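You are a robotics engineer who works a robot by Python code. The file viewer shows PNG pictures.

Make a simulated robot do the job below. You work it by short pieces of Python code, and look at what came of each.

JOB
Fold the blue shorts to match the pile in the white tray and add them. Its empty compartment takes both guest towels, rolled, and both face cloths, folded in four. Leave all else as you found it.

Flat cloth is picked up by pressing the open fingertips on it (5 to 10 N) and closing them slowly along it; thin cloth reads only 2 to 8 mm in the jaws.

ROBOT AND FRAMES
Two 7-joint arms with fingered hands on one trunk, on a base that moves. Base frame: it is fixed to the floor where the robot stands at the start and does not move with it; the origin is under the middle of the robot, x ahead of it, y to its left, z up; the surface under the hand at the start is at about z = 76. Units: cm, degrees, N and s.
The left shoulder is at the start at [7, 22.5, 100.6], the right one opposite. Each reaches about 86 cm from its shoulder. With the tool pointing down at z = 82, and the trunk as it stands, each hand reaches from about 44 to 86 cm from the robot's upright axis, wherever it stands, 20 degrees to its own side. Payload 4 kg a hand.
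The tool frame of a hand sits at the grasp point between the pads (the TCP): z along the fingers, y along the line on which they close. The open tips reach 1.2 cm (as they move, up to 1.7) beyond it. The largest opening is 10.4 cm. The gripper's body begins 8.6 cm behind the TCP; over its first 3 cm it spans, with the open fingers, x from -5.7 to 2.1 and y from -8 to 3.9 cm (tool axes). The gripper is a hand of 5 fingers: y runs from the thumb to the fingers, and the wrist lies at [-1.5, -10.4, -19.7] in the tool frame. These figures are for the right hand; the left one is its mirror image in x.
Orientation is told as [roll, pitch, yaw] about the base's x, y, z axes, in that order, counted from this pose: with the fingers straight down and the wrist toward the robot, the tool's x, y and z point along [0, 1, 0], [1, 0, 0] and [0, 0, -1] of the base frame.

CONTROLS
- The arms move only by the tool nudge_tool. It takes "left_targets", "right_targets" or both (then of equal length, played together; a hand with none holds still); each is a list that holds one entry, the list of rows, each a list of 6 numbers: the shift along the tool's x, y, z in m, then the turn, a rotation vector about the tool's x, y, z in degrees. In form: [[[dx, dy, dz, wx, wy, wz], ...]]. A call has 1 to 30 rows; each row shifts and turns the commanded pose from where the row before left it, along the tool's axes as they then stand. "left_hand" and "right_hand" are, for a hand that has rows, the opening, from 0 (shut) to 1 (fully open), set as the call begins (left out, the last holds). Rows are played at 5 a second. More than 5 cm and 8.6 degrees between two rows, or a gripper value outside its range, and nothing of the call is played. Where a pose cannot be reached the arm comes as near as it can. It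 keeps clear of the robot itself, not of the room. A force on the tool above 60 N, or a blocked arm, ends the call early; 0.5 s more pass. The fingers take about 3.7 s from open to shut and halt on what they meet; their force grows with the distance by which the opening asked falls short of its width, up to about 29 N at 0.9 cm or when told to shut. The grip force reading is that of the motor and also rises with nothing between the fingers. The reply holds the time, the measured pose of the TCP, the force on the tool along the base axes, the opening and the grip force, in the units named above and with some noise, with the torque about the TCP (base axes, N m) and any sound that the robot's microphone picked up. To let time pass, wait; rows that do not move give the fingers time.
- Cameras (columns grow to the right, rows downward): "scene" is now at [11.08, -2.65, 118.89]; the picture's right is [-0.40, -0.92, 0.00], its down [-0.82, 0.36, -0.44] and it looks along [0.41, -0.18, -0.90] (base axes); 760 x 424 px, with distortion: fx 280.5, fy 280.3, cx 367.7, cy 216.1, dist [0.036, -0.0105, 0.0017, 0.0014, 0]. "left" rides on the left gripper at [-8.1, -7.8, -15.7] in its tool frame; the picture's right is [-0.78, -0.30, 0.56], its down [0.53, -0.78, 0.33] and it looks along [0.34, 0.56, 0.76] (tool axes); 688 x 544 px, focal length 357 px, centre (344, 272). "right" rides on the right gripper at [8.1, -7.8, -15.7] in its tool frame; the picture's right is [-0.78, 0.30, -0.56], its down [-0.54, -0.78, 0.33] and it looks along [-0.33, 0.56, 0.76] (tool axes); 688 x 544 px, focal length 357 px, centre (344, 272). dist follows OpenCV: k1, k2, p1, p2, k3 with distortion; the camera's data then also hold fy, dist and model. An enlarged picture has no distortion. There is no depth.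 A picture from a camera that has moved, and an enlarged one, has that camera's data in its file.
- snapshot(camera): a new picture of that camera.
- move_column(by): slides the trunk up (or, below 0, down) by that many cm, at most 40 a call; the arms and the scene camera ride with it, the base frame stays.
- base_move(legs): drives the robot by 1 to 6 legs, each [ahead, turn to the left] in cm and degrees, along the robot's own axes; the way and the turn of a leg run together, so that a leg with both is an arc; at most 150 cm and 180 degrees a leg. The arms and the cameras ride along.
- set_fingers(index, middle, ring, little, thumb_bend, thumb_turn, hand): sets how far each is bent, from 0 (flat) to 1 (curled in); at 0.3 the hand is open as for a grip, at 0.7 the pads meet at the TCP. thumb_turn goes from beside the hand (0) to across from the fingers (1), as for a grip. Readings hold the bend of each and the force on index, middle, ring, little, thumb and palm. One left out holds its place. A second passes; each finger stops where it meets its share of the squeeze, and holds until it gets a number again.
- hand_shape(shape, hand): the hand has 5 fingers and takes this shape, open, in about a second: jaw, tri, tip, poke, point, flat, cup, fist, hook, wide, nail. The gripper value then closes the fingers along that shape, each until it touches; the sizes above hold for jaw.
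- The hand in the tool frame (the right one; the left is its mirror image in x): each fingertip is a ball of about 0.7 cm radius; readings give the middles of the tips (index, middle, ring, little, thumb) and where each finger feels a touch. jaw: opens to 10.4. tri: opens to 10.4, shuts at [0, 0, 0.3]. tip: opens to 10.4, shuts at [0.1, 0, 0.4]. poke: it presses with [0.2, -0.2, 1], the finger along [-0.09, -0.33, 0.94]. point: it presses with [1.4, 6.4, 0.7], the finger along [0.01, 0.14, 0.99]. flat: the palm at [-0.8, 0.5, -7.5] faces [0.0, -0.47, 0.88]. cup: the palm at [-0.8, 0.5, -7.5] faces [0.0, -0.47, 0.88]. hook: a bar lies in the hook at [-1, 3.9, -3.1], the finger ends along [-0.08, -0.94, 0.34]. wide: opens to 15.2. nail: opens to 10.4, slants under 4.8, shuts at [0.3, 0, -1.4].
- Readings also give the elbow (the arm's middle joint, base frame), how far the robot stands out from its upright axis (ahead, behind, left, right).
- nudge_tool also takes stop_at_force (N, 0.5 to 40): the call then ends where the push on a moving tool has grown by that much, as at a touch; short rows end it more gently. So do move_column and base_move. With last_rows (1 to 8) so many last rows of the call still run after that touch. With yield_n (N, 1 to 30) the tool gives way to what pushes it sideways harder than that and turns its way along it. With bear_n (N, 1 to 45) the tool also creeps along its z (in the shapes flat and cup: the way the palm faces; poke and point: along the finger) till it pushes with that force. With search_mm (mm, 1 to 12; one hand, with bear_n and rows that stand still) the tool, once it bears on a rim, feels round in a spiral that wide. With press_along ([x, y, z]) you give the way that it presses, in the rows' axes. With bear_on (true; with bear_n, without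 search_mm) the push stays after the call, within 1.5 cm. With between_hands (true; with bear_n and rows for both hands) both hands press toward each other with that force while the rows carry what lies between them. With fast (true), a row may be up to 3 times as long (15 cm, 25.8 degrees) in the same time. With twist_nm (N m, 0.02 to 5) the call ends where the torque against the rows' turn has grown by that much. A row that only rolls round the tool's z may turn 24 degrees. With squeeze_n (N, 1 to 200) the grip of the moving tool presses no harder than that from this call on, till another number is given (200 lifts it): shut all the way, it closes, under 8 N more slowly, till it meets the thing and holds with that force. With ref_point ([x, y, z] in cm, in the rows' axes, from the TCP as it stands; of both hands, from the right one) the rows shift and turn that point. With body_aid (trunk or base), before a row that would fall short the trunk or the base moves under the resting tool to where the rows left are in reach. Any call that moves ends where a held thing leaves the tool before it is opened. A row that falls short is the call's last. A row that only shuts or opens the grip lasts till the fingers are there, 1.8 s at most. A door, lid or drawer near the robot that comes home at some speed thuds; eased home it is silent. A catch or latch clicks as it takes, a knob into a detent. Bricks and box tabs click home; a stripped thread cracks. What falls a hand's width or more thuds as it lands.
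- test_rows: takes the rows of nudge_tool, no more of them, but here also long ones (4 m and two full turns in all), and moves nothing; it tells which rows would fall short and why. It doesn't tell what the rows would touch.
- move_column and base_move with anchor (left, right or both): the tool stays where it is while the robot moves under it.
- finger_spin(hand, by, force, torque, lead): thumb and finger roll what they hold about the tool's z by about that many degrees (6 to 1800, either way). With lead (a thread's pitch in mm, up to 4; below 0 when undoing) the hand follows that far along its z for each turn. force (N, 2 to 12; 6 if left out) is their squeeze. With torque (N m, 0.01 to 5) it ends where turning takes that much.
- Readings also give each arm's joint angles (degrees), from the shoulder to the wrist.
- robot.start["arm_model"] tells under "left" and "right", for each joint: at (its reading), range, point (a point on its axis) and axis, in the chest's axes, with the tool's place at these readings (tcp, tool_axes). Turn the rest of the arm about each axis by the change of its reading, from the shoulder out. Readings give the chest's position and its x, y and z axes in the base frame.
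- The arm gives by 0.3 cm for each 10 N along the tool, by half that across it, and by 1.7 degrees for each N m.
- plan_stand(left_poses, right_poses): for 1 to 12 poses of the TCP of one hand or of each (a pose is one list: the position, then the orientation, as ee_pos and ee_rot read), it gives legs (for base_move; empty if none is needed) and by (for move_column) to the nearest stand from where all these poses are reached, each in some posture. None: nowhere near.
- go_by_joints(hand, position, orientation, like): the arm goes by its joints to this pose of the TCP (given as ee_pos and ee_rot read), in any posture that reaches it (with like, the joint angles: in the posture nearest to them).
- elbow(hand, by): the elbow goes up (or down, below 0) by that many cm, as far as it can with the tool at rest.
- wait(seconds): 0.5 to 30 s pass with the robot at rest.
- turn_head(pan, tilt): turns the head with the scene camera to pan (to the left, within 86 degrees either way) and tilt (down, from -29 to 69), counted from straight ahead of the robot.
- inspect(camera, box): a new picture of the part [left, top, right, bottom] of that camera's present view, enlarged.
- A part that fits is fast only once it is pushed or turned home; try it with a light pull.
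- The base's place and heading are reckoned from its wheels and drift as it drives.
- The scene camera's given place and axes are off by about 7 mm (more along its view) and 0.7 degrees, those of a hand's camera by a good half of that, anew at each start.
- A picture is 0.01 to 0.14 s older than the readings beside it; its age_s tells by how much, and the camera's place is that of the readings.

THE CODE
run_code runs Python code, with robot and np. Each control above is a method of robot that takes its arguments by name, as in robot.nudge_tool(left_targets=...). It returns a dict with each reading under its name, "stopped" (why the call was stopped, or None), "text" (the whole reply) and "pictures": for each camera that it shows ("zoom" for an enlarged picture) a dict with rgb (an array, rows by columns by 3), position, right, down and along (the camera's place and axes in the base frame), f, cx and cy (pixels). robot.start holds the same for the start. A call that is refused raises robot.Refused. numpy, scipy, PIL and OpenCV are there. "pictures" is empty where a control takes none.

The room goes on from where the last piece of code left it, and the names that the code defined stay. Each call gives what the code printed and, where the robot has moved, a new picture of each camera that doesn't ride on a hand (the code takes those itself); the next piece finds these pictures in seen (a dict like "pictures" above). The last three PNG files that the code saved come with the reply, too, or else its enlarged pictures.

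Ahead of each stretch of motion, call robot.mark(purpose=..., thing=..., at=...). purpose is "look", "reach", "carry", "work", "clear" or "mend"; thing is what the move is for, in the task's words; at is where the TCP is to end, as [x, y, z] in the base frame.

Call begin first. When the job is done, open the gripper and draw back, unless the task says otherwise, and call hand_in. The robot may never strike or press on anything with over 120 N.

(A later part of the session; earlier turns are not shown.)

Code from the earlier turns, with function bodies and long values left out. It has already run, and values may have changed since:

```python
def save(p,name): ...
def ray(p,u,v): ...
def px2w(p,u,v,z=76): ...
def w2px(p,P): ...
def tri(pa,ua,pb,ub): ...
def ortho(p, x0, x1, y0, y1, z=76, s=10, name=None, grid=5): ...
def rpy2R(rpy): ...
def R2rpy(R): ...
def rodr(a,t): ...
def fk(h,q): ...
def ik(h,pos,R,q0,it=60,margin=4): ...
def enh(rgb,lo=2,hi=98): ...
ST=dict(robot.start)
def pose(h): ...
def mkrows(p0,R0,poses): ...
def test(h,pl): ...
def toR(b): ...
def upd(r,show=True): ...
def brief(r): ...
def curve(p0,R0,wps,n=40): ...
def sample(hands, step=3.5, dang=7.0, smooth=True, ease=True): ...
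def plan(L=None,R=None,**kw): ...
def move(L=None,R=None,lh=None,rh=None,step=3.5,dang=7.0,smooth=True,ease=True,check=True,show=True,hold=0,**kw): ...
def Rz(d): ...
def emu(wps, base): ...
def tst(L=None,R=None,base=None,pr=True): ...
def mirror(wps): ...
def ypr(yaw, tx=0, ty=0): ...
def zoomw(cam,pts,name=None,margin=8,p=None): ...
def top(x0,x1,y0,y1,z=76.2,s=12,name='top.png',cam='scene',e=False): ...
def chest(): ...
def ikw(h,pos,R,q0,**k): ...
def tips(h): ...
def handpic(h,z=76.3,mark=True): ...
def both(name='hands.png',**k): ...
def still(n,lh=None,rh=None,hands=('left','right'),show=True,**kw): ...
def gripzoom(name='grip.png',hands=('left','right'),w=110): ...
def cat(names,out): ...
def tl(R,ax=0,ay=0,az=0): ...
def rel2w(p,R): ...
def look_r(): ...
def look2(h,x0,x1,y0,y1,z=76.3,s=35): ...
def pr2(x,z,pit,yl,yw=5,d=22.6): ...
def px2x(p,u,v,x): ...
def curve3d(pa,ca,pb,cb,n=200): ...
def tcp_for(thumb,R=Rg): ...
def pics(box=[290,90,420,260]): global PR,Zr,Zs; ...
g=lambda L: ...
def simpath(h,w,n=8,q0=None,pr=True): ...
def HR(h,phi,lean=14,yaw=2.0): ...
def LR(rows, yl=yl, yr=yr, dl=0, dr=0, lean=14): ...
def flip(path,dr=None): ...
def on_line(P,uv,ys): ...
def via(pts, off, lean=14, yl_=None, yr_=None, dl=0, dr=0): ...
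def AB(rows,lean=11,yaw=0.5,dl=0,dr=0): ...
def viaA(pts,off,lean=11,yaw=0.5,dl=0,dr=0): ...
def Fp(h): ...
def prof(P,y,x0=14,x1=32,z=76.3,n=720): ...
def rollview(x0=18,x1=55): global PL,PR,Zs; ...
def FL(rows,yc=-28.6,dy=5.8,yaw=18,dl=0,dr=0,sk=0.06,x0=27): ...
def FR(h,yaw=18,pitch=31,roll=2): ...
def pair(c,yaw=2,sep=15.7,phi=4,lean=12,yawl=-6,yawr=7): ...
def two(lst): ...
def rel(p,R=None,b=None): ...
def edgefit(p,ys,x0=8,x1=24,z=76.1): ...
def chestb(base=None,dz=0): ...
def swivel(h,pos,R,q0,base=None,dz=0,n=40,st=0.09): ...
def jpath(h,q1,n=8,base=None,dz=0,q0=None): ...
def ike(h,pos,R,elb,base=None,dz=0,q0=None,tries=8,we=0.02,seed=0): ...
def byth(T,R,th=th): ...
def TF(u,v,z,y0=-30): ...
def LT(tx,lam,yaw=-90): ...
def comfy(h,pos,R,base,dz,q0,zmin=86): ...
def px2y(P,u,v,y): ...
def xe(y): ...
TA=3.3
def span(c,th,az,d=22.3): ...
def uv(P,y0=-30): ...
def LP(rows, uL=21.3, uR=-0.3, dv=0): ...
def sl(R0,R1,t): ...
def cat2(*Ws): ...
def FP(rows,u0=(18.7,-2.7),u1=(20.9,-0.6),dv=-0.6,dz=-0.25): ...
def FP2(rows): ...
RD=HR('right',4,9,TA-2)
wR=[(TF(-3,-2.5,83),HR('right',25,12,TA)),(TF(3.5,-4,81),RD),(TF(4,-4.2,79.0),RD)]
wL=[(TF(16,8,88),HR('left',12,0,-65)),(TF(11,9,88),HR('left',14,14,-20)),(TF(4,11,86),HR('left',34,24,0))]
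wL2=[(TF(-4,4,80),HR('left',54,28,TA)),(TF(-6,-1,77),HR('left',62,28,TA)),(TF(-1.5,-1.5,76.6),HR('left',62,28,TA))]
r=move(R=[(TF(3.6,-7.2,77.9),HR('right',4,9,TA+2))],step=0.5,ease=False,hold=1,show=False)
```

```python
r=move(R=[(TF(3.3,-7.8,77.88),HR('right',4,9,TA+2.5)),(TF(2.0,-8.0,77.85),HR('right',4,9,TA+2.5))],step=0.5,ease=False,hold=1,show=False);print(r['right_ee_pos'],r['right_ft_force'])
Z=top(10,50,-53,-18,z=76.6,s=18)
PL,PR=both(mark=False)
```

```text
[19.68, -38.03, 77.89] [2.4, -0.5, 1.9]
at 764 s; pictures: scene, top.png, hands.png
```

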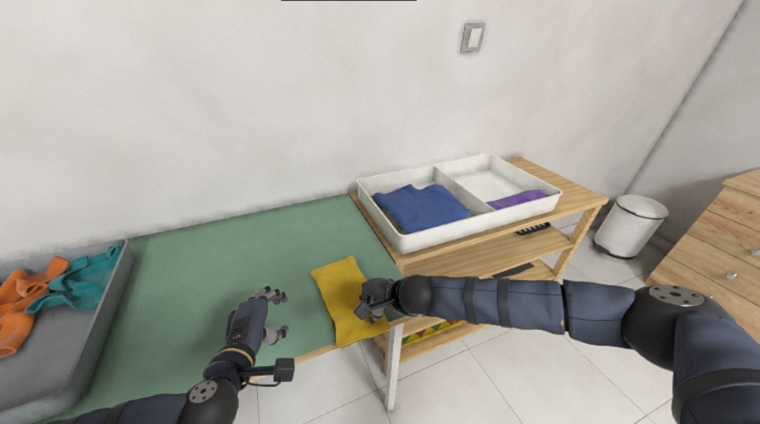

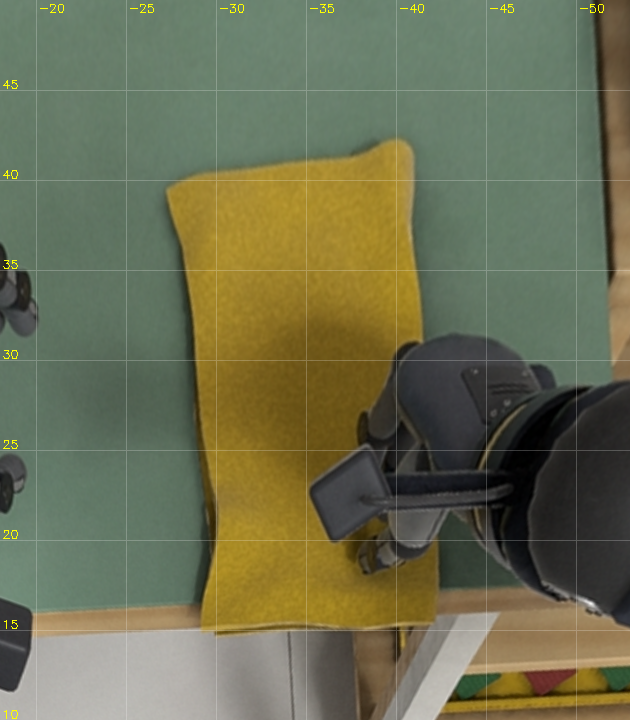

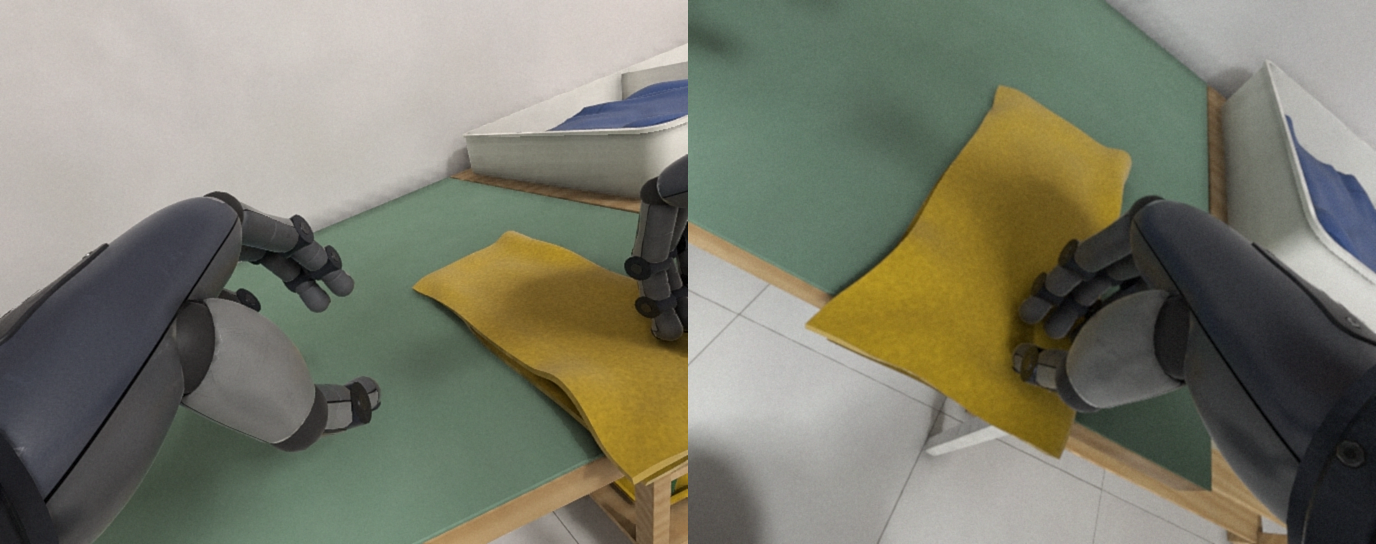

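```python
print('edge R',[uv(px2w(PR,u-688,v,76.1)).tolist() for u,v in ((720,240),(825,292),(1082,424),(1180,474))],'edge L',[uv(px2w(PL,u,v,76.1)).tolist() for u,v in ((450,531),(595,459))])
print('hem R',[uv(px2w(PR,u-688,v,76.6)).tolist() for u,v in ((808,326),(826,338),(1062,458))])
robot.mark(purpose='reach',thing='yellow face cloth: short end',at=list(TF(-1,-6,77)))
RLu,RRu=HR('left',63,27,TA),HR('right',63,16,TA)
wR=[(TF(1,-8.5,80.5),HR('right',10,10,TA)),(TF(-4.5,-10,80.5),HR('right',40,14,TA)),(TF(-6,-10.4,77.3),RRu)]
wL=[(TF(0,8,84),HR('left',42,25,TA)),(TF(-4.5,3,80),HR('left',56,27,TA)),(TF(-6,-1.2,77.3),RLu)]
simpath('right',wR+[(TF(-0.7,-10.4,77),RRu)]);simpath('left',wL+[(TF(-0.7,-1.2,77),RLu)]);tst(L=wL+[(TF(-0.7,-1.2,77),RLu)],R=wR+[(TF(-0.7,-10.4,77),RRu)])
```

```text
edge R [[-0.4, 6.6, 76.1], [-0.3, 1.7, 76.1], [-0.1, -13.4, 76.1], [-0.0, -20.6, 76.1]] edge L [[-0.9, 9.8, 76.1], [-0.7, 1.2, 76.1]]
hem R [[-2.1, 1.2, 76.6], [-2.3, 0.3, 76.6], [-2.3, -12.4, 76.6]]
[  75.3   23.  -102.9   97.4   30.4  -40.8   75.4] 0.01 elbow [-14.8 -65.9 106.8]
[ 39.6  38.8 -80.7 108.7 -36.3 -28.   98.3] 0.01 elbow [-29.6 -67.3  94.6]
[  23.3   34.2  -73.    90.8 -118.5  -35.8  162. ] 0.0 elbow [-33.7 -62.7  89.3]
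[  28.9   27.3  -74.    81.3 -119.2  -34.8  166.1] 0.01 elbow [-29.1 -61.1  89. ]
[  5.7  49.5 -59.5 130.8 -54.3 -77.6 108.7] 0.03 elbow [-1.7 17.5 92.6]
[  4.6  35.7 -68.8 113.2 -80.7 -79.9 114.8] 0.0 elbow [-4.9 12.1 87.4]
[  6.9  26.1 -72.1  98.7 -89.9 -82.1 118.3] 0.02 elbow [-6.   7.1 85. ]
[ 10.9  28.2 -69.3  95.6 -86.  -78.  122.1] 0.01 elbow [-3.6  7.1 85.8]
every row is in reach
at 764 s; pictures: scene
```

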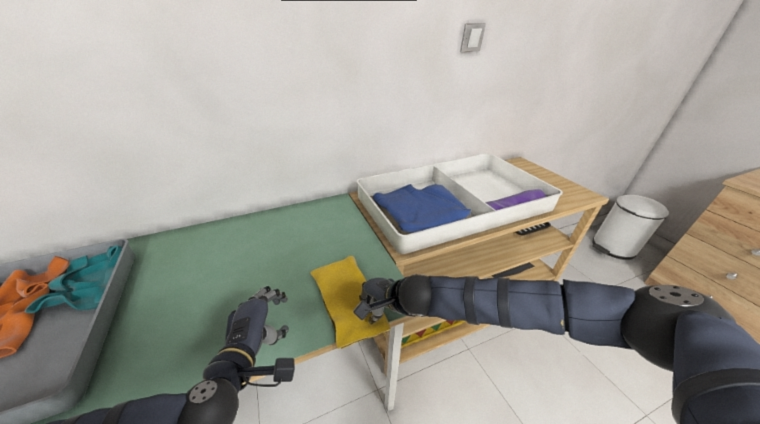

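```python
e=-0.45
RLu,RRu=HR('left',62,29,TA),HR('right',59,14,TA)
thO=np.array([0,-2.62,0.35]);thC=np.array([0,-0.95,0.33])
wR=[(TF(1,-8.5,80.5),HR('right',10,10,TA)),(TF(-4,-10,80.3),HR('right',38,13,TA)),byth(TF(-5.6,-10.4,75.2),RRu,thO),byth(TF(e-1.05,-10.4,74.7),RRu,thO)]
wL=[(TF(0,8,84),HR('left',42,26,TA)),(TF(-4,3,80),HR('left',55,28,TA)),byth(TF(-5.6,-1.1,75.2),RLu,thO),byth(TF(e-1.05,-1.2,74.7),RLu,thO)]
r=move(L=wL[:3],R=wR[:3],lh=0.36,rh=0.36,step=2.0,show=False);print(r['stopped'])
r=move(L=wL[3:],R=wR[3:],step=1.0,stop_at_force=6)
print([uv(t).tolist() for t in tips('left')],[uv(t).tolist() for t in tips('right')],r['right_joint angles'])
gripzoom('grip.png',w=120)
Z=top(8,30,-48,-22,z=76.6,s=26)
```

```text
None
t 769.1 stopped: None base [-32.65, -19.27, -27.3] chest z 115.14
  L [16.71, -31.1, 77.1] [-29.7, -62.0, 3.6] F [-1.3, -1.6, 0.4] open 3.79 grip 0.1 [0.1, 0.1, 0.0, 0.0, 0.1, 0.1]
  R [17.38, -40.54, 77.07] [14.3, -58.9, 3.4] F [-1.1, 0.9, 1.1] open 3.68 grip 0.0 [0.0, 0.0, 0.0, 0.1, 0.0, 0.0]
  > left joints allow a turn about the tool's z of: [290.0, -120.0]
  > right joints allow a turn about the tool's z of: [110.0, -140.0]
  > stops so far: 2
[[0.7, -2.1, 79.4], [1.4, -0.5, 79.0], [-4.0, 3.8, 78.1], [-4.1, 5.2, 78.0], [-1.6, -1.2, 74.7]] [[1.1, -9.9, 79.0], [1.5, -11.5, 79.0], [1.6, -13.2, 78.9], [1.0, -15.0, 79.5], [-1.5, -10.5, 74.6]] [27.9, 27.8, -71.1, 85.0, -111.6, -28.2, 157.6]
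at 769 s; pictures: scene, grip.png, top.png
```

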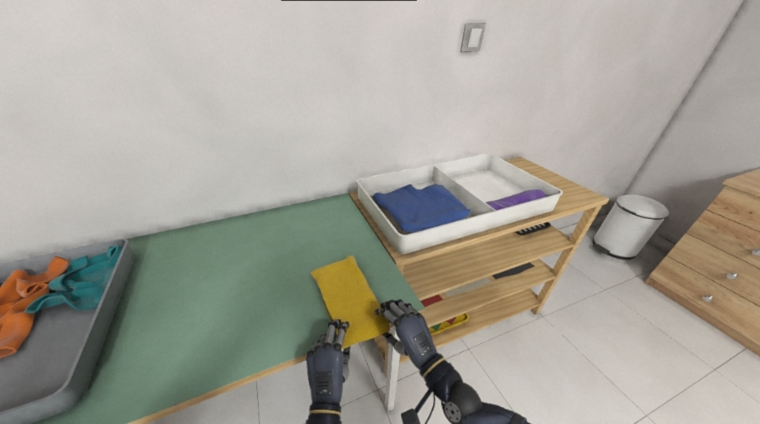

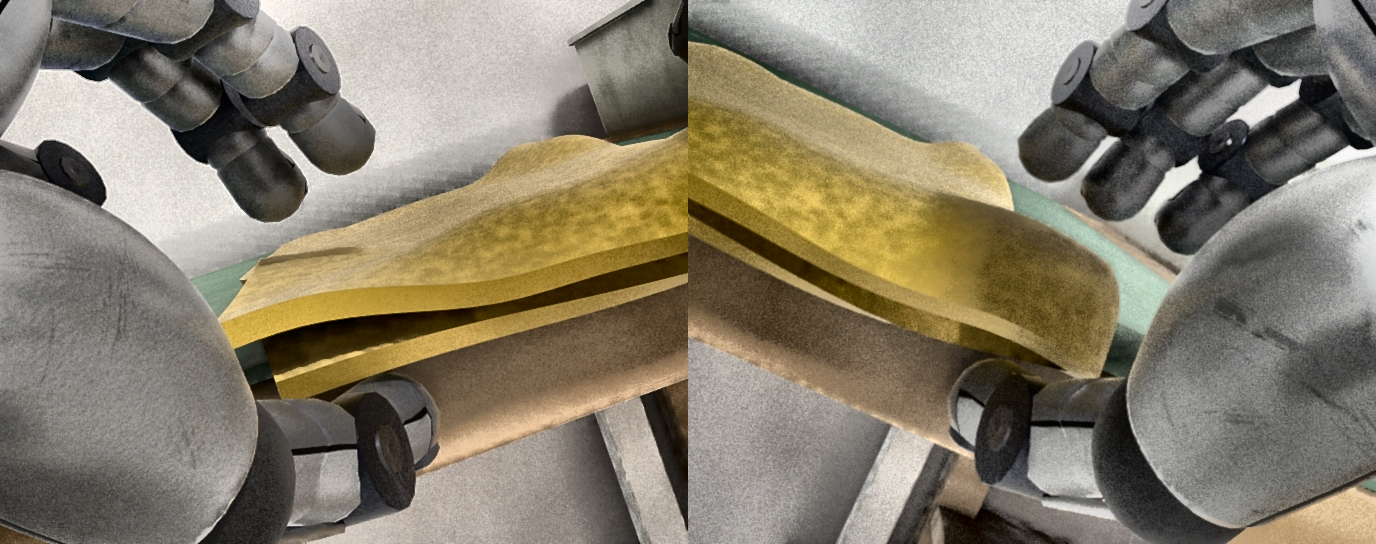

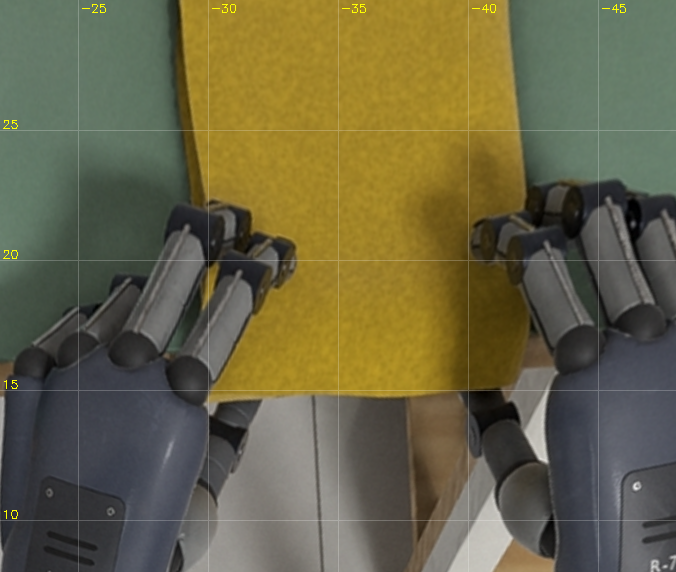

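```python
W=dict(L=[byth(TF(-0.8,-1.3,76.9),RLu,thC)],R=[byth(TF(-0.75,-10.3,76.9),RRu,thC)])
r=move(**W,lh=0.0,rh=0.0,squeeze_n=12,step=0.13,ease=False,hold=4)
print([uv(t).tolist() for t in tips('left')],[uv(t).tolist() for t in tips('right')])
gripzoom('grip.png',w=120)
Z=top(8,30,-48,-22,z=76.6,s=26)
```

```text
t 772.5 stopped: None base [-32.65, -19.27, -27.3] chest z 115.14
  L [16.43, -31.13, 77.85] [-28.3, -62.0, 2.8] F [-4.7, 0.4, 0.5] open 0.0 grip 11.7 [0.0, 0.0, 0.0, 0.1, 4.5, 0.1]
  R [17.2, -40.33, 77.95] [14.3, -58.9, 2.9] F [-1.4, 0.7, 2.3] open 0.0 grip 5.0 [0.1, 0.1, 0.1, 0.0, 2.2, 0.0]
  > left joints allow a turn about the tool's z of: [290.0, -120.0]
  > right joints allow a turn about the tool's z of: [110.0, -140.0]
  > stops so far: 2
[[-0.9, -2.1, 78.1], [0.1, -0.9, 77.8], [-5.0, 4.2, 79.6], [-4.8, 5.5, 79.4], [-1.1, -1.4, 76.4]] [[-0.1, -9.4, 78.3], [0.3, -11.2, 77.8], [-0.0, -13.0, 77.6], [-0.5, -14.8, 78.2], [-1.1, -10.3, 76.3]]
at 773 s; pictures: scene, grip.png, top.png
```

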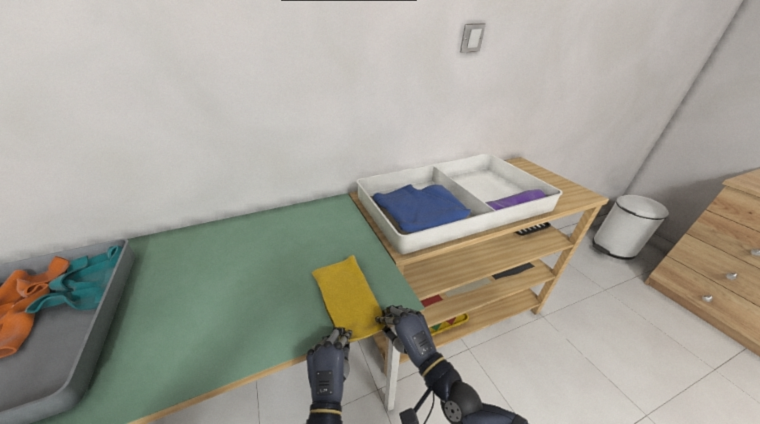

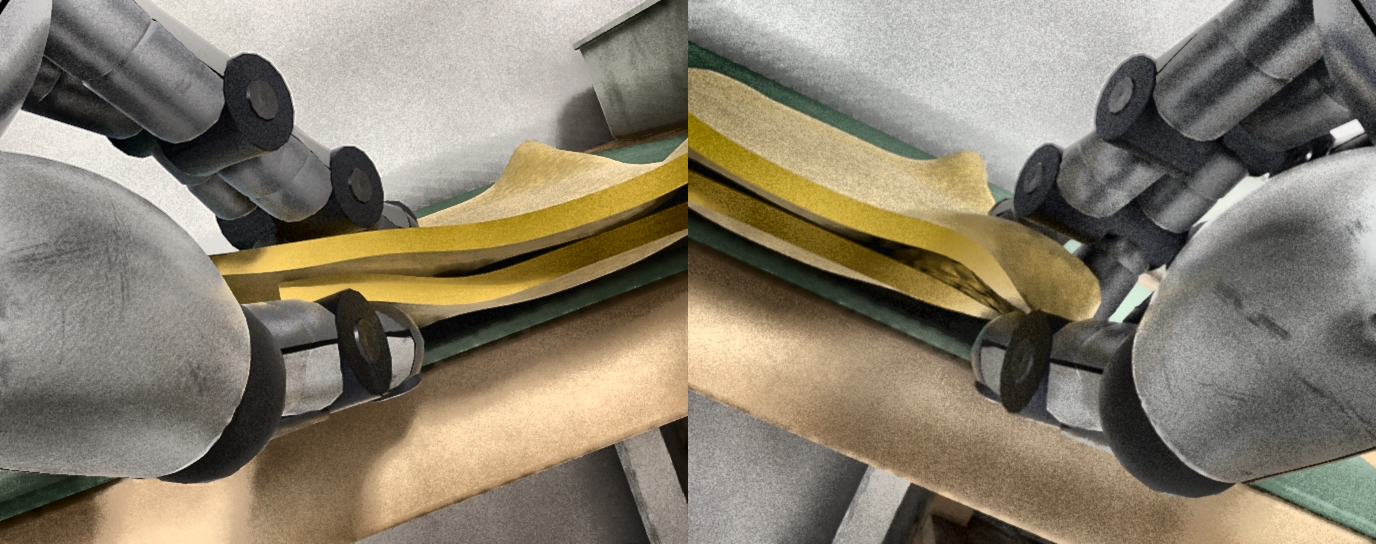

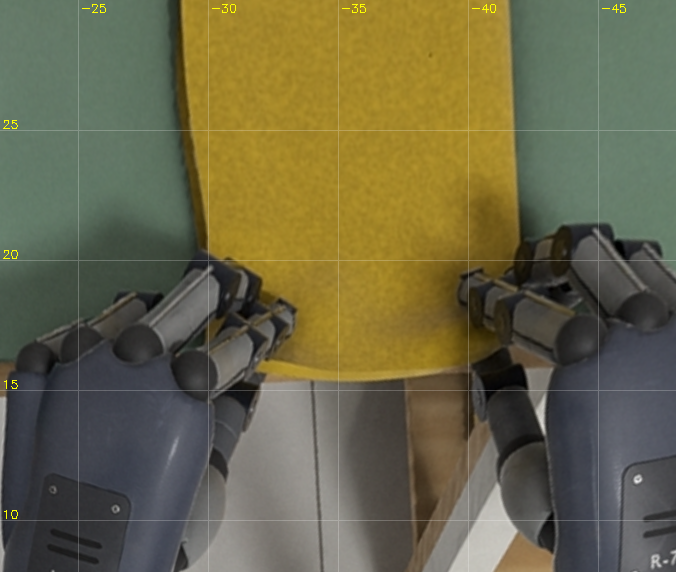

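```python
W=dict(L=[byth(TF(-0.95,-1.3,77.9),RLu,thC)],R=[byth(TF(-0.9,-10.3,77.9),RRu,thC)])
r=move(**W,lh=0.0,rh=0.0,squeeze_n=12,step=0.25,ease=False,hold=3)
print([uv(t).tolist() for t in tips('left')],[uv(t).tolist() for t in tips('right')])
gripzoom('grip.png',w=120)
Z=top(8,30,-48,-22,z=78,s=26)
```

```text
t 774.9 stopped: None base [-32.65, -19.27, -27.3] chest z 115.14
  L [16.66, -31.16, 78.89] [-29.5, -61.8, 3.9] F [-1.3, -0.6, -0.6] open 0.0 grip 6.0 [0.1, 0.0, 0.0, 0.0, 0.0, 0.1]
  R [17.06, -40.37, 78.86] [13.9, -59.3, 3.2] F [1.4, 0.8, 0.4] open 0.0 grip 5.3 [0.0, 0.0, 0.1, 0.1, 0.0, 0.0]
  > left joints allow a turn about the tool's z of: [290.0, -130.0]
  > right joints allow a turn about the tool's z of: [110.0, -140.0]
  > stops so far: 2
[[-0.5, -2.1, 79.2], [0.4, -0.7, 78.7], [-4.8, 4.2, 80.6], [-4.6, 5.5, 80.4], [-0.8, -1.3, 77.5]] [[-0.3, -9.6, 79.0], [0.1, -11.3, 78.7], [-0.1, -13.0, 78.5], [-0.7, -14.8, 79.1], [-1.2, -10.4, 77.2]]
at 775 s; pictures: scene, grip.png, top.png
```

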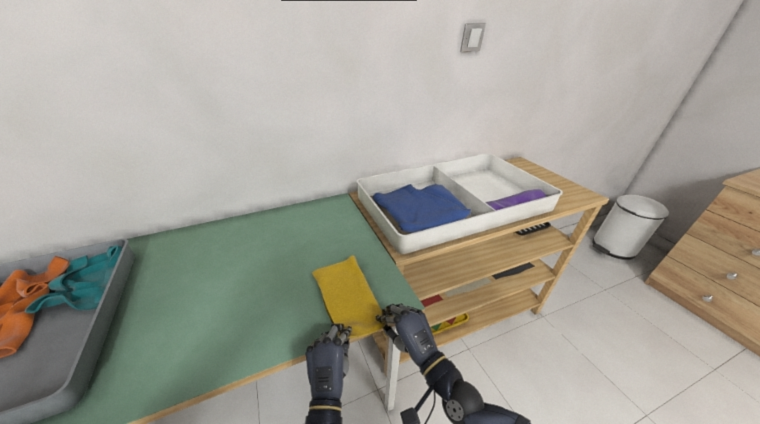

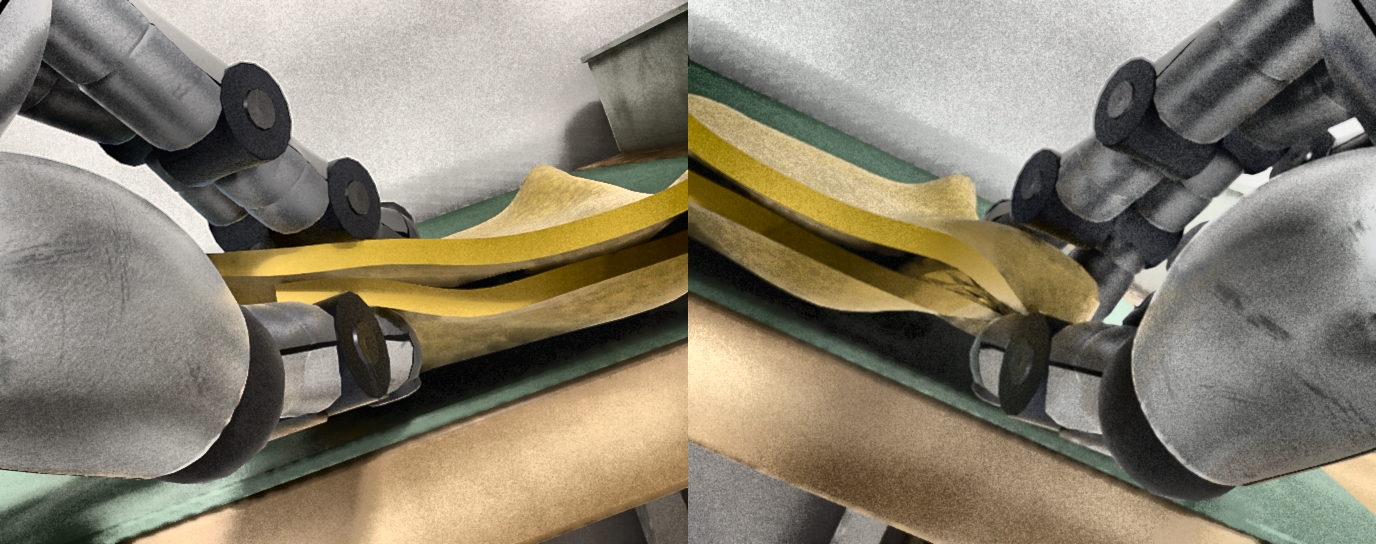

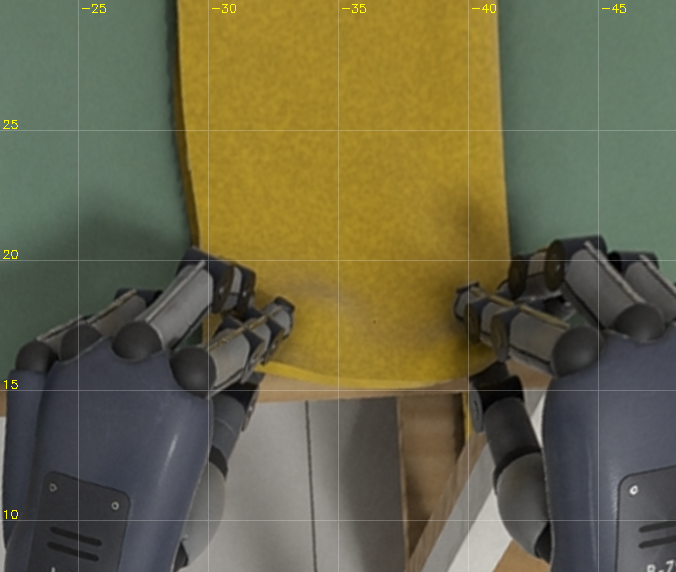

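```python
robot.mark(purpose='carry',thing='yellow face cloth (folded once)',at=[60,-105,103])
def PP(c,phi,yaw=TA,sep=9.2,lL=27,lR=16,du=0.4):
    Q=Rz(yaw);c=np.array(c,float)
    return (c+Q@[-du/2,sep/2,0],HR('left',phi+1.5,lL,yaw)),(c+Q@[du/2,-sep/2,0],HR('right',phi-1.5,lR,yaw))
W=two([PP(TF(1.0,-5.8,82),56,lL=29,lR=14),PP(TF(4.5,-5.8,86.5),48,lL=28,lR=15)])
r=move(**W,lh=0,rh=0,squeeze_n=14,step=1.0,hold=2)
gripzoom('grip.png',w=120)
ZS=zoomw('scene',[[12,-25,90],[44,-25,76],[12,-46,76],[44,-46,76],[12,-25,76]],name='z.png')
```

```text
t 777.6 stopped: None base [-32.65, -19.27, -27.3] chest z 115.19
  L [21.48, -31.02, 86.54] [-27.7, -49.6, 3.0] F [-1.4, -3.5, 3.2] open 0.0 grip 6.2 [0.0, 0.0, 0.1, 0.0, 0.1, 0.1]
  R [22.37, -40.16, 86.42] [15.0, -46.2, 3.3] F [0.4, 0.2, 0.3] open 0.0 grip 5.9 [0.0, 0.1, 0.0, 0.0, 0.1, 0.0]
  > left joints allow a turn about the tool's z of: [140.0, -100.0]
  > right joints allow a turn about the tool's z of: [130.0, -300.0]
  > stops so far: 2
at 778 s; pictures: scene, grip.png, z.png
```

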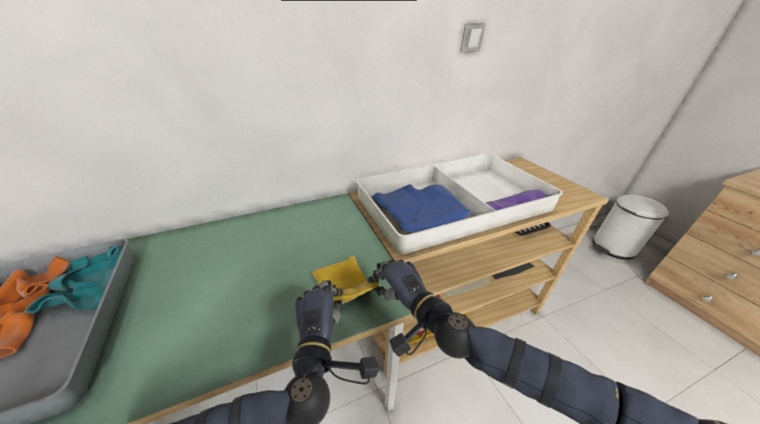

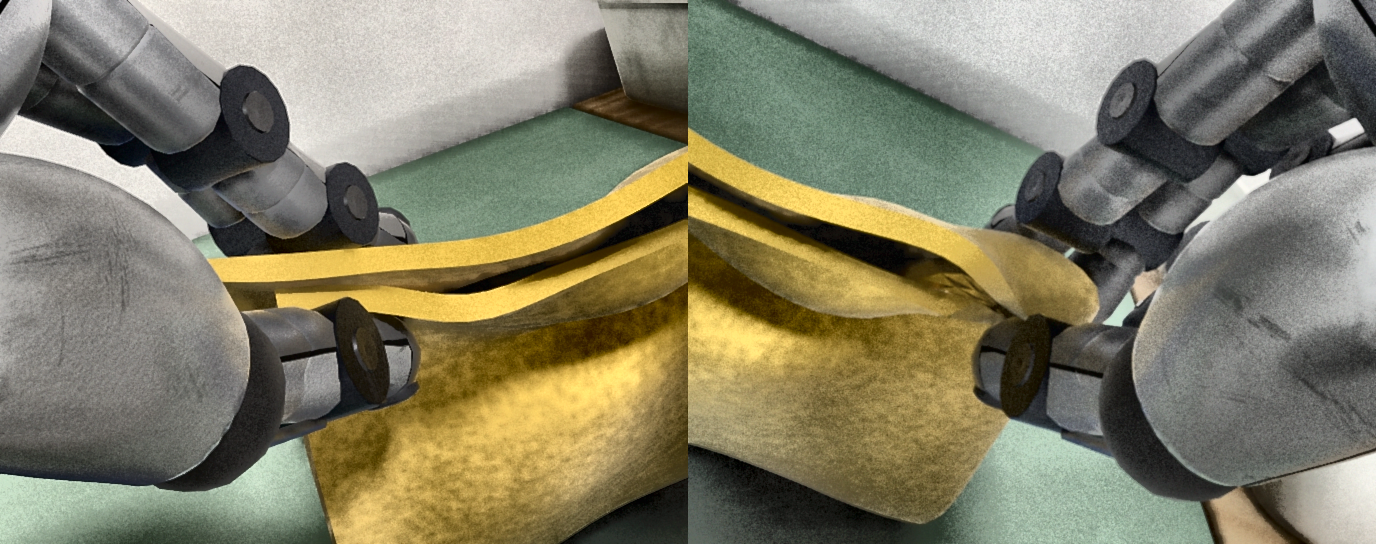

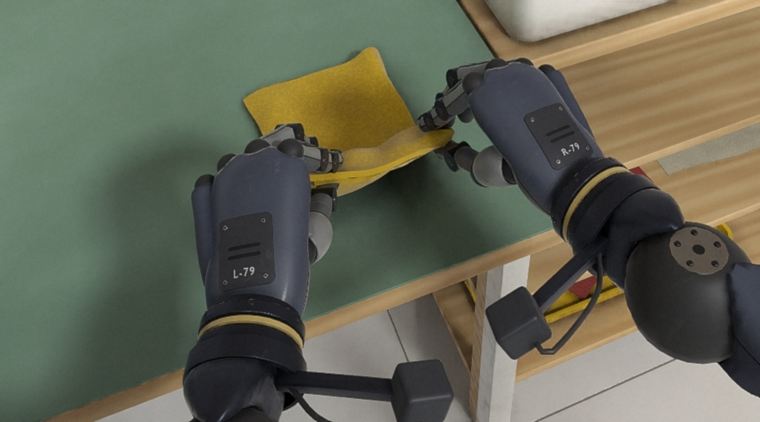

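```python
p=robot.snapshot(camera='scene')['pictures']['scene']
print('leg',px2w(p,390,411,0),'shelf',px2w(p,533,313,0),px2w(p,606,196,76))
T=top(30,85,-125,-52,z=84.7,s=11,name='top.png',e=True)
```

```text
leg [ 24.3508627  -49.45935559   0.        ] shelf [  42.3898658  -143.52088685    0.        ] [  42.46265464 -147.66053519   76.        ]
at 778 s; pictures: top.png
```

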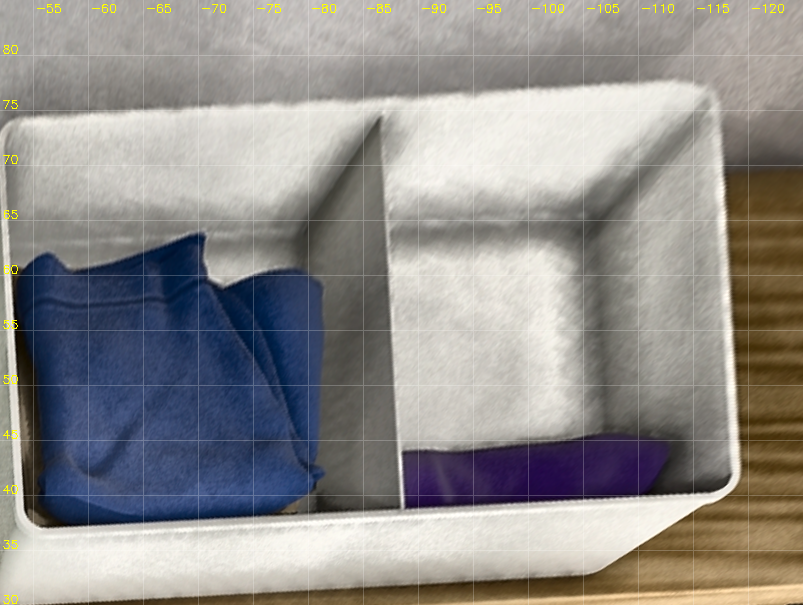

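```python
b1=[0.2,-80,-20.3]
W=two([PP(TF(10,-6.5,92),40,sep=9.3,lL=26,lR=17),PP(TF(16,-8,99),30,sep=9.3,lL=25,lR=18),PP(TF(17,-12,104),24,yaw=-2,sep=9.3,lL=24,lR=19)])
qL=simpath('left',W['L']);qR=simpath('right',W['R']);tst(**W)
for x,z,ph in ((58,112,24),(58,101,20),(73,87,15),(60,79.5,28)):
    a,b=PP([x,-103,z],ph,lL=24,lR=19)
    print(x,z,comfy('left',*a,b1,8,qL),comfy('right',*b,b1,8,qR))
```

```text
[ 26.8  36.6 -51.  120.8 -31.6 -73.4  91.2] 0.0 elbow [ 4.8  7.9 91.3]
[ 42.1  34.3 -43.  114.9  -4.8 -78.1  79.3] 0.0 elbow [10.   4.1 95.4]
[ 53.6  29.  -40.9 106.5   9.5 -80.5  70.7] 0.02 elbow [13.  -0.4 98.9]
[ 71.6  25.3 -91.5  90.1  -5.1 -21.8  96.1] 0.0 elbow [-16.1 -66.6 105.5]
[ 100.9   12.6 -118.1   73.3   31.7   -8.1   97.2] 0.01 elbow [-10.3 -61.9 120.5]
[ 118.4    3.1 -143.    67.9   43.5    4.8  115.7] 0.03 elbow [-10.1 -56.5 129.5]
every row is in reach
58 112 (np.float64(-2.0), array([ 55.,  14., -52., 114.,  -2., -98.,  77.]), array([ 43., -65., 106.])) (np.float64(0.0), array([ 114.,   39., -121.,   98.,   67.,  -15.,   64.]), array([  16., -130.,  133.]))
58 101 (np.float64(-13.0), array([ 43.,  16., -55., 110.,  -8., -87.,  83.]), array([ 39., -62., 100.])) (np.float64(0.0), array([  98.,   38., -116.,   94.,   51.,  -15.,   70.]), array([  18., -130.,  126.]))
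73 87 (np.float64(-22.0), array([ 45.,  12., -49.,  66.,  -4., -50.,  81.]), array([ 39., -64., 101.])) (np.float64(47.0), array([  78.,    0., -129.,   23.,   -0.,   19.,  134.]), array([  30., -113.,  115.]))
60 79.5 (np.float64(-25.0), array([ 30.,  15., -66.,  80., -38., -59., 110.]), array([ 33., -61.,  96.])) (np.float64(0.0), array([ 37.,  23., -52.,  65.,  77., -15., -19.]), array([  14., -121.,   99.]))
at 778 s; pictures: scene
```

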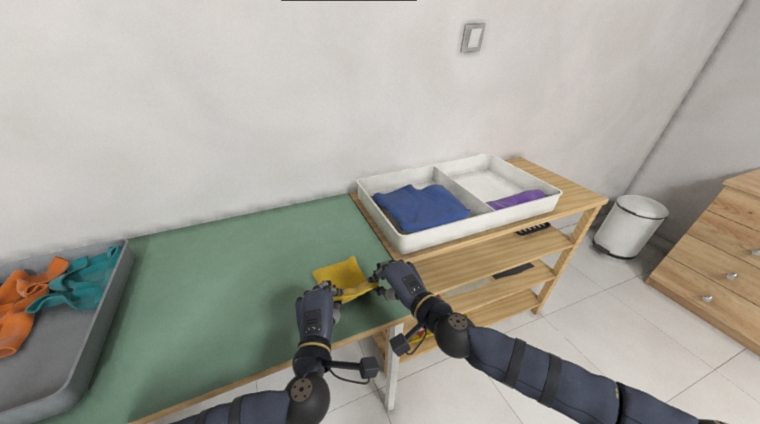

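```python
b1=[0,-94,-8]
cf=rel([58,-1,112])
W=two([PP(TF(10,-6.3,92),27,sep=9.3,lL=26,lR=17),PP(TF(14,-7.5,99),14,yaw=0,sep=9.3,lL=24,lR=19),PP([28,-42,106],12,yaw=-10,sep=9.3,lL=22,lR=21),PP(cf,14,yaw=-17,sep=9.3,lL=22,lR=21)])
qL=simpath('left',W['L']);qR=simpath('right',W['R']);tst(**W)
W2=two([PP([x,-103,z],ph,lL=22,lR=21) for x,z,ph in ((58,112,14),(58,101,12),(73,87,12),(60,79.5,26))])
simpath('left',emu(W2['L'],b1),q0=qL);simpath('right',emu(W2['R'],b1),q0=qR);tst(**W2,base=b1)
```

```text
[ 30.2  36.5 -46.1 122.4 -12.8 -78.4  86.9] 0.0 elbow [ 6.1  7.2 92.2]
[ 46.3  34.2 -37.6 114.   16.2 -86.2  74.5] 0.0 elbow [11.3  3.5 97. ]
[ 59.   26.7 -38.3 109.8  26.2 -93.2  66.9] 0.02 elbow [ 14.2  -2.3 101. ]
[  67.3   16.9  -41.5  115.2   27.7 -104.4   69.9] 0.03 elbow [ 14.9  -8.7 104.2]
[  88.7   21.  -107.8   87.4   23.5  -20.8   91. ] 0.01 elbow [-13.  -65.6 113.9]
[ 1.177e+02 -1.000e-01 -1.430e+02  7.110e+01 -5.500e+00  7.200e+00
  1.680e+02] 0.11 elbow [ -9.1 -54.9 129.1]
[ 127.5   11.9 -143.    82.8   -2.2    7.6  168. ] 2.36 elbow [-15.1 -59.6 133.7]
[ 138.6   32.2 -143.   101.6   -9.1    6.2  168. ] 5.44 elbow [-26.1 -66.2 135.6]
every row is in reach
[  66.2   15.1  -39.9  113.9   25.1 -105.1   68.1] 0.0 elbow [ 14.4  -9.6 103.6]
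[ 52.4  19.7 -45.2 116.7  18.1 -94.5  71. ] 0.03 elbow [11.8 -5.5 97.1]
[ 50.3  16.  -48.2  77.5  15.5 -57.4  62.9] 0.0 elbow [10.6 -7.2 95.7]
[ 24.9  21.3 -52.7 100.9 -21.9 -54.9  81.6] 0.0 elbow [ 1.8  0.5 87.3]
[ 143.8   26.6 -141.6  104.2   96.2  -16.8   70.9] 0.01 elbow [-25.7 -63.2 138.5]
[ 126.8   30.7 -136.4  106.9   56.6  -20.8   99.9] 0.0 elbow [-22.1 -67.3 131.5]
[  94.6   14.8 -128.1   59.   100.4  -10.7   43.5] 0.02 elbow [-10.8 -63.3 116.6]
[ 57.9  38.5 -88.5  94.3  -3.4 -29.1  98.2] 0.0 elbow [-24.6 -69.7 100.9]
every row is in reach
at 778 s; pictures: scene
```

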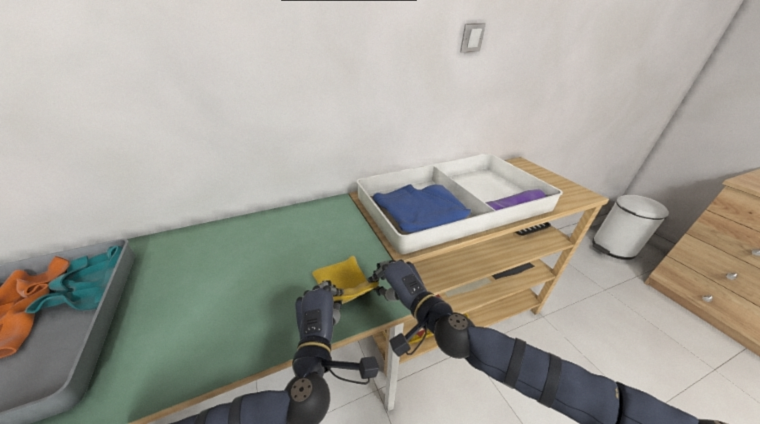

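```python
print(ST['right_joint angles'],ST['right_elbow'])
W=two([PP(TF(7,-6.3,89.5),27,sep=9.3,lL=26,lR=17),PP(TF(8.5,-8,92),12,yaw=-5,sep=9.3,lL=24,lR=19),PP([23,-42,94],10,yaw=-15,sep=9.3,lL=22,lR=21)])
qL=simpath('left',W['L']);qR=simpath('right',W['R']);tst(**W)
W2=two([PP([x,-103,z],ph,lL=22,lR=21) for x,z,ph in ((58,94,10),(66,93,10),(73,87,12),(60,79.5,26))])
simpath('left',emu(W2['L'],b1),q0=qL);simpath('right',emu(W2['R'],b1),q0=qR);tst(**W2,base=b1)
```

```text
[47.9, 29.6, -77.4, 97.3, -33.7, -22.5, 99.3] [-23.2, -65.5, 95.7]
[ 25.5  35.2 -48.6 124.3 -19.2 -79.4  89.1] 0.0 elbow [ 4.2  7.4 90.7]
[ 36.5  35.8 -41.3 119.   12.4 -80.3  77.7] 0.0 elbow [ 8.3  5.8 94. ]
[ 43.3  30.9 -43.8 116.2  20.1 -81.6  70.5] 0.01 elbow [10.2  2.1 95.1]
[  83.    25.4 -104.5   93.4   17.   -24.1   91.3] 0.0 elbow [-15.1 -67.2 111. ]
[ 102.5   17.1 -121.    87.6   55.6  -22.6   85.3] 0.01 elbow [-12.  -63.9 121.1]
[ 104.7   27.  -118.6   98.5   51.3  -31.8   94.1] 0.01 elbow [-16.3 -67.7 121.9]
every row is in reach
[ 42.2  19.5 -44.8 114.6  12.1 -87.3  69.1] 0.0 elbow [ 8.6 -3.9 92.8]
[ 47.4  17.7 -43.3  97.6  15.8 -76.   63.7] 0.02 elbow [10.  -5.8 94.7]
[ 48.5  14.4 -44.6  77.5  14.  -58.   60.1] 0.0 elbow [ 9.8 -7.8 94.9]
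[ 22.3  19.3 -49.  100.9 -22.3 -53.6  77.9] 0.0 elbow [ 0.4  0.1 86.4]
[ 109.5   35.5 -125.   105.    48.7  -27.8   95.6] 0.02 elbow [-20.9 -70.3 123.4]
[ 109.8   22.7 -133.4   84.1   69.   -14.5   82.2] 0.02 elbow [-15.2 -66.  124.4]
[  94.5   14.9 -127.9   59.   100.   -10.8   43.7] 0.02 elbow [-10.8 -63.3 116.5]
[ 57.9  38.5 -88.5  94.3  -3.4 -29.1  98.2] 0.0 elbow [-24.6 -69.7 100.9]
every row is in reach
at 778 s; pictures: scene
```

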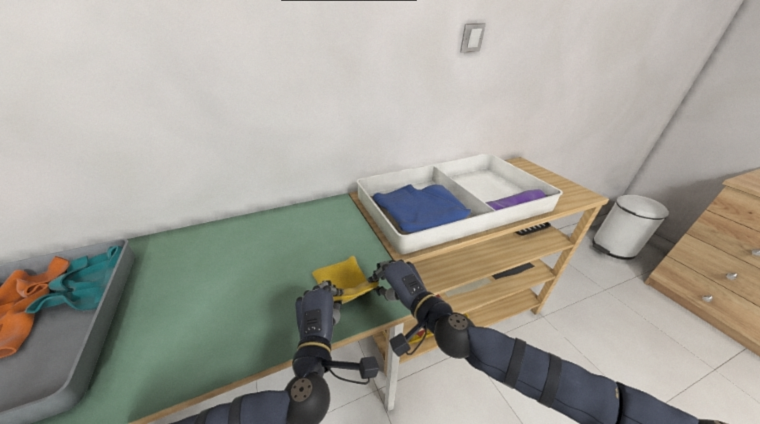

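```python
r=move(**W,step=1.8,dang=5,show=False);print(r['stopped'],r['right_joint angles'],r['right_elbow'],r['left_finger_force'],r['right_finger_force'])
r=upd(robot.move_column(by=18.5),False)
c=(pose('left')[0]+pose('right')[0])/2
ZS=zoomw('scene',[c+[0,12,5],c+[0,-12,5],c+[0,12,-30],c+[0,-12,-30]],name='z.png')
PL,PR=both(mark=False);print(r['stopped'],r['left_finger_force'],r['right_finger_force'],c)
```

```text
None [104.7, 26.9, -118.6, 98.7, 50.7, -32.1, 94.6] [-16.3, -67.7, 122.0] 6.0 6.7
None 6.8 6.5 [ 23.035 -41.97  112.41 ]
at 786 s; pictures: scene, z.png, hands.png
```

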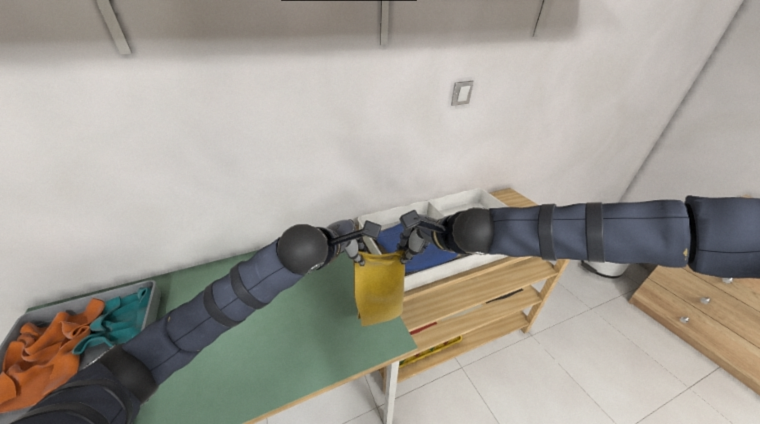

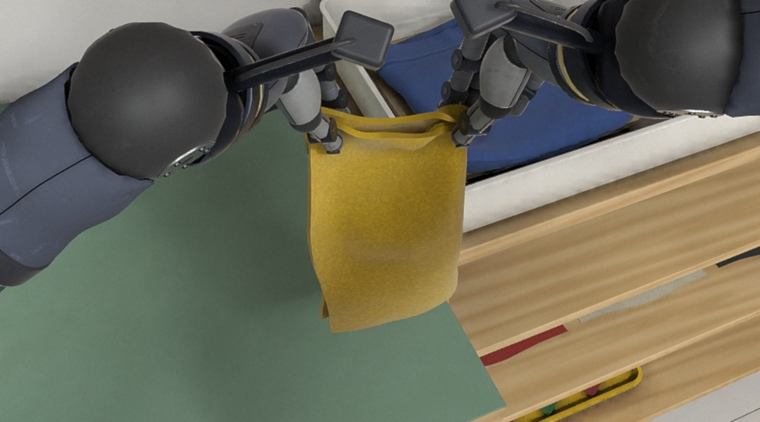

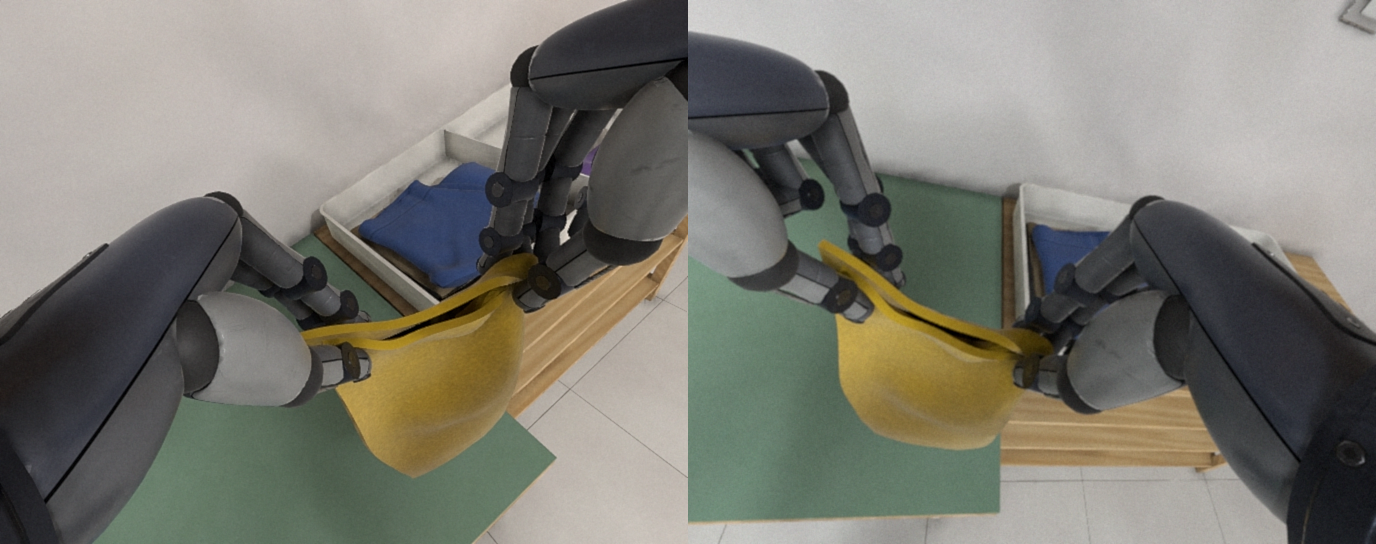

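```python
r=upd(robot.base_move(legs=[[0,-43],[71,0],[12,62]]))
upd(robot.turn_head(pan=0,tilt=56),False)
T=top(32,84,-123,-83,z=84.7,s=14,name='a.png',e=True)
PL,PR=both(mark=False)
ortho(PL,32,84,-123,-83,z=84.7,s=14,name='b.png');ortho(PR,32,84,-123,-83,z=84.7,s=14,name='c.png');cat(['a.png','b.png','c.png'],'abc.png')
print(T['position'],PL['position'],PR['position'])
```

```text
t 795.7 stopped: None base [-2.23, -93.11, -8.7] chest z 133.62
  L [56.89, -92.55, 112.57] [-22.2, -11.6, 3.7] F [-0.8, -2.7, 3.5] open 0.0 grip 6.1 [0.0, 0.0, 0.0, 0.0, 0.0, 0.0]
  R [57.96, -101.74, 112.53] [21.2, -8.8, 3.6] F [0.1, 0.2, -0.3] open 0.0 grip 6.2 [0.0, 0.0, 0.0, 0.1, 0.0, 0.0]
  > stops so far: 2
[ 10.33 -94.98 152.88] [ 45.94 -94.8  128.2 ] [  47.53 -100.46  128.62]
at 798 s; pictures: scene, hands.png, abc.png
```

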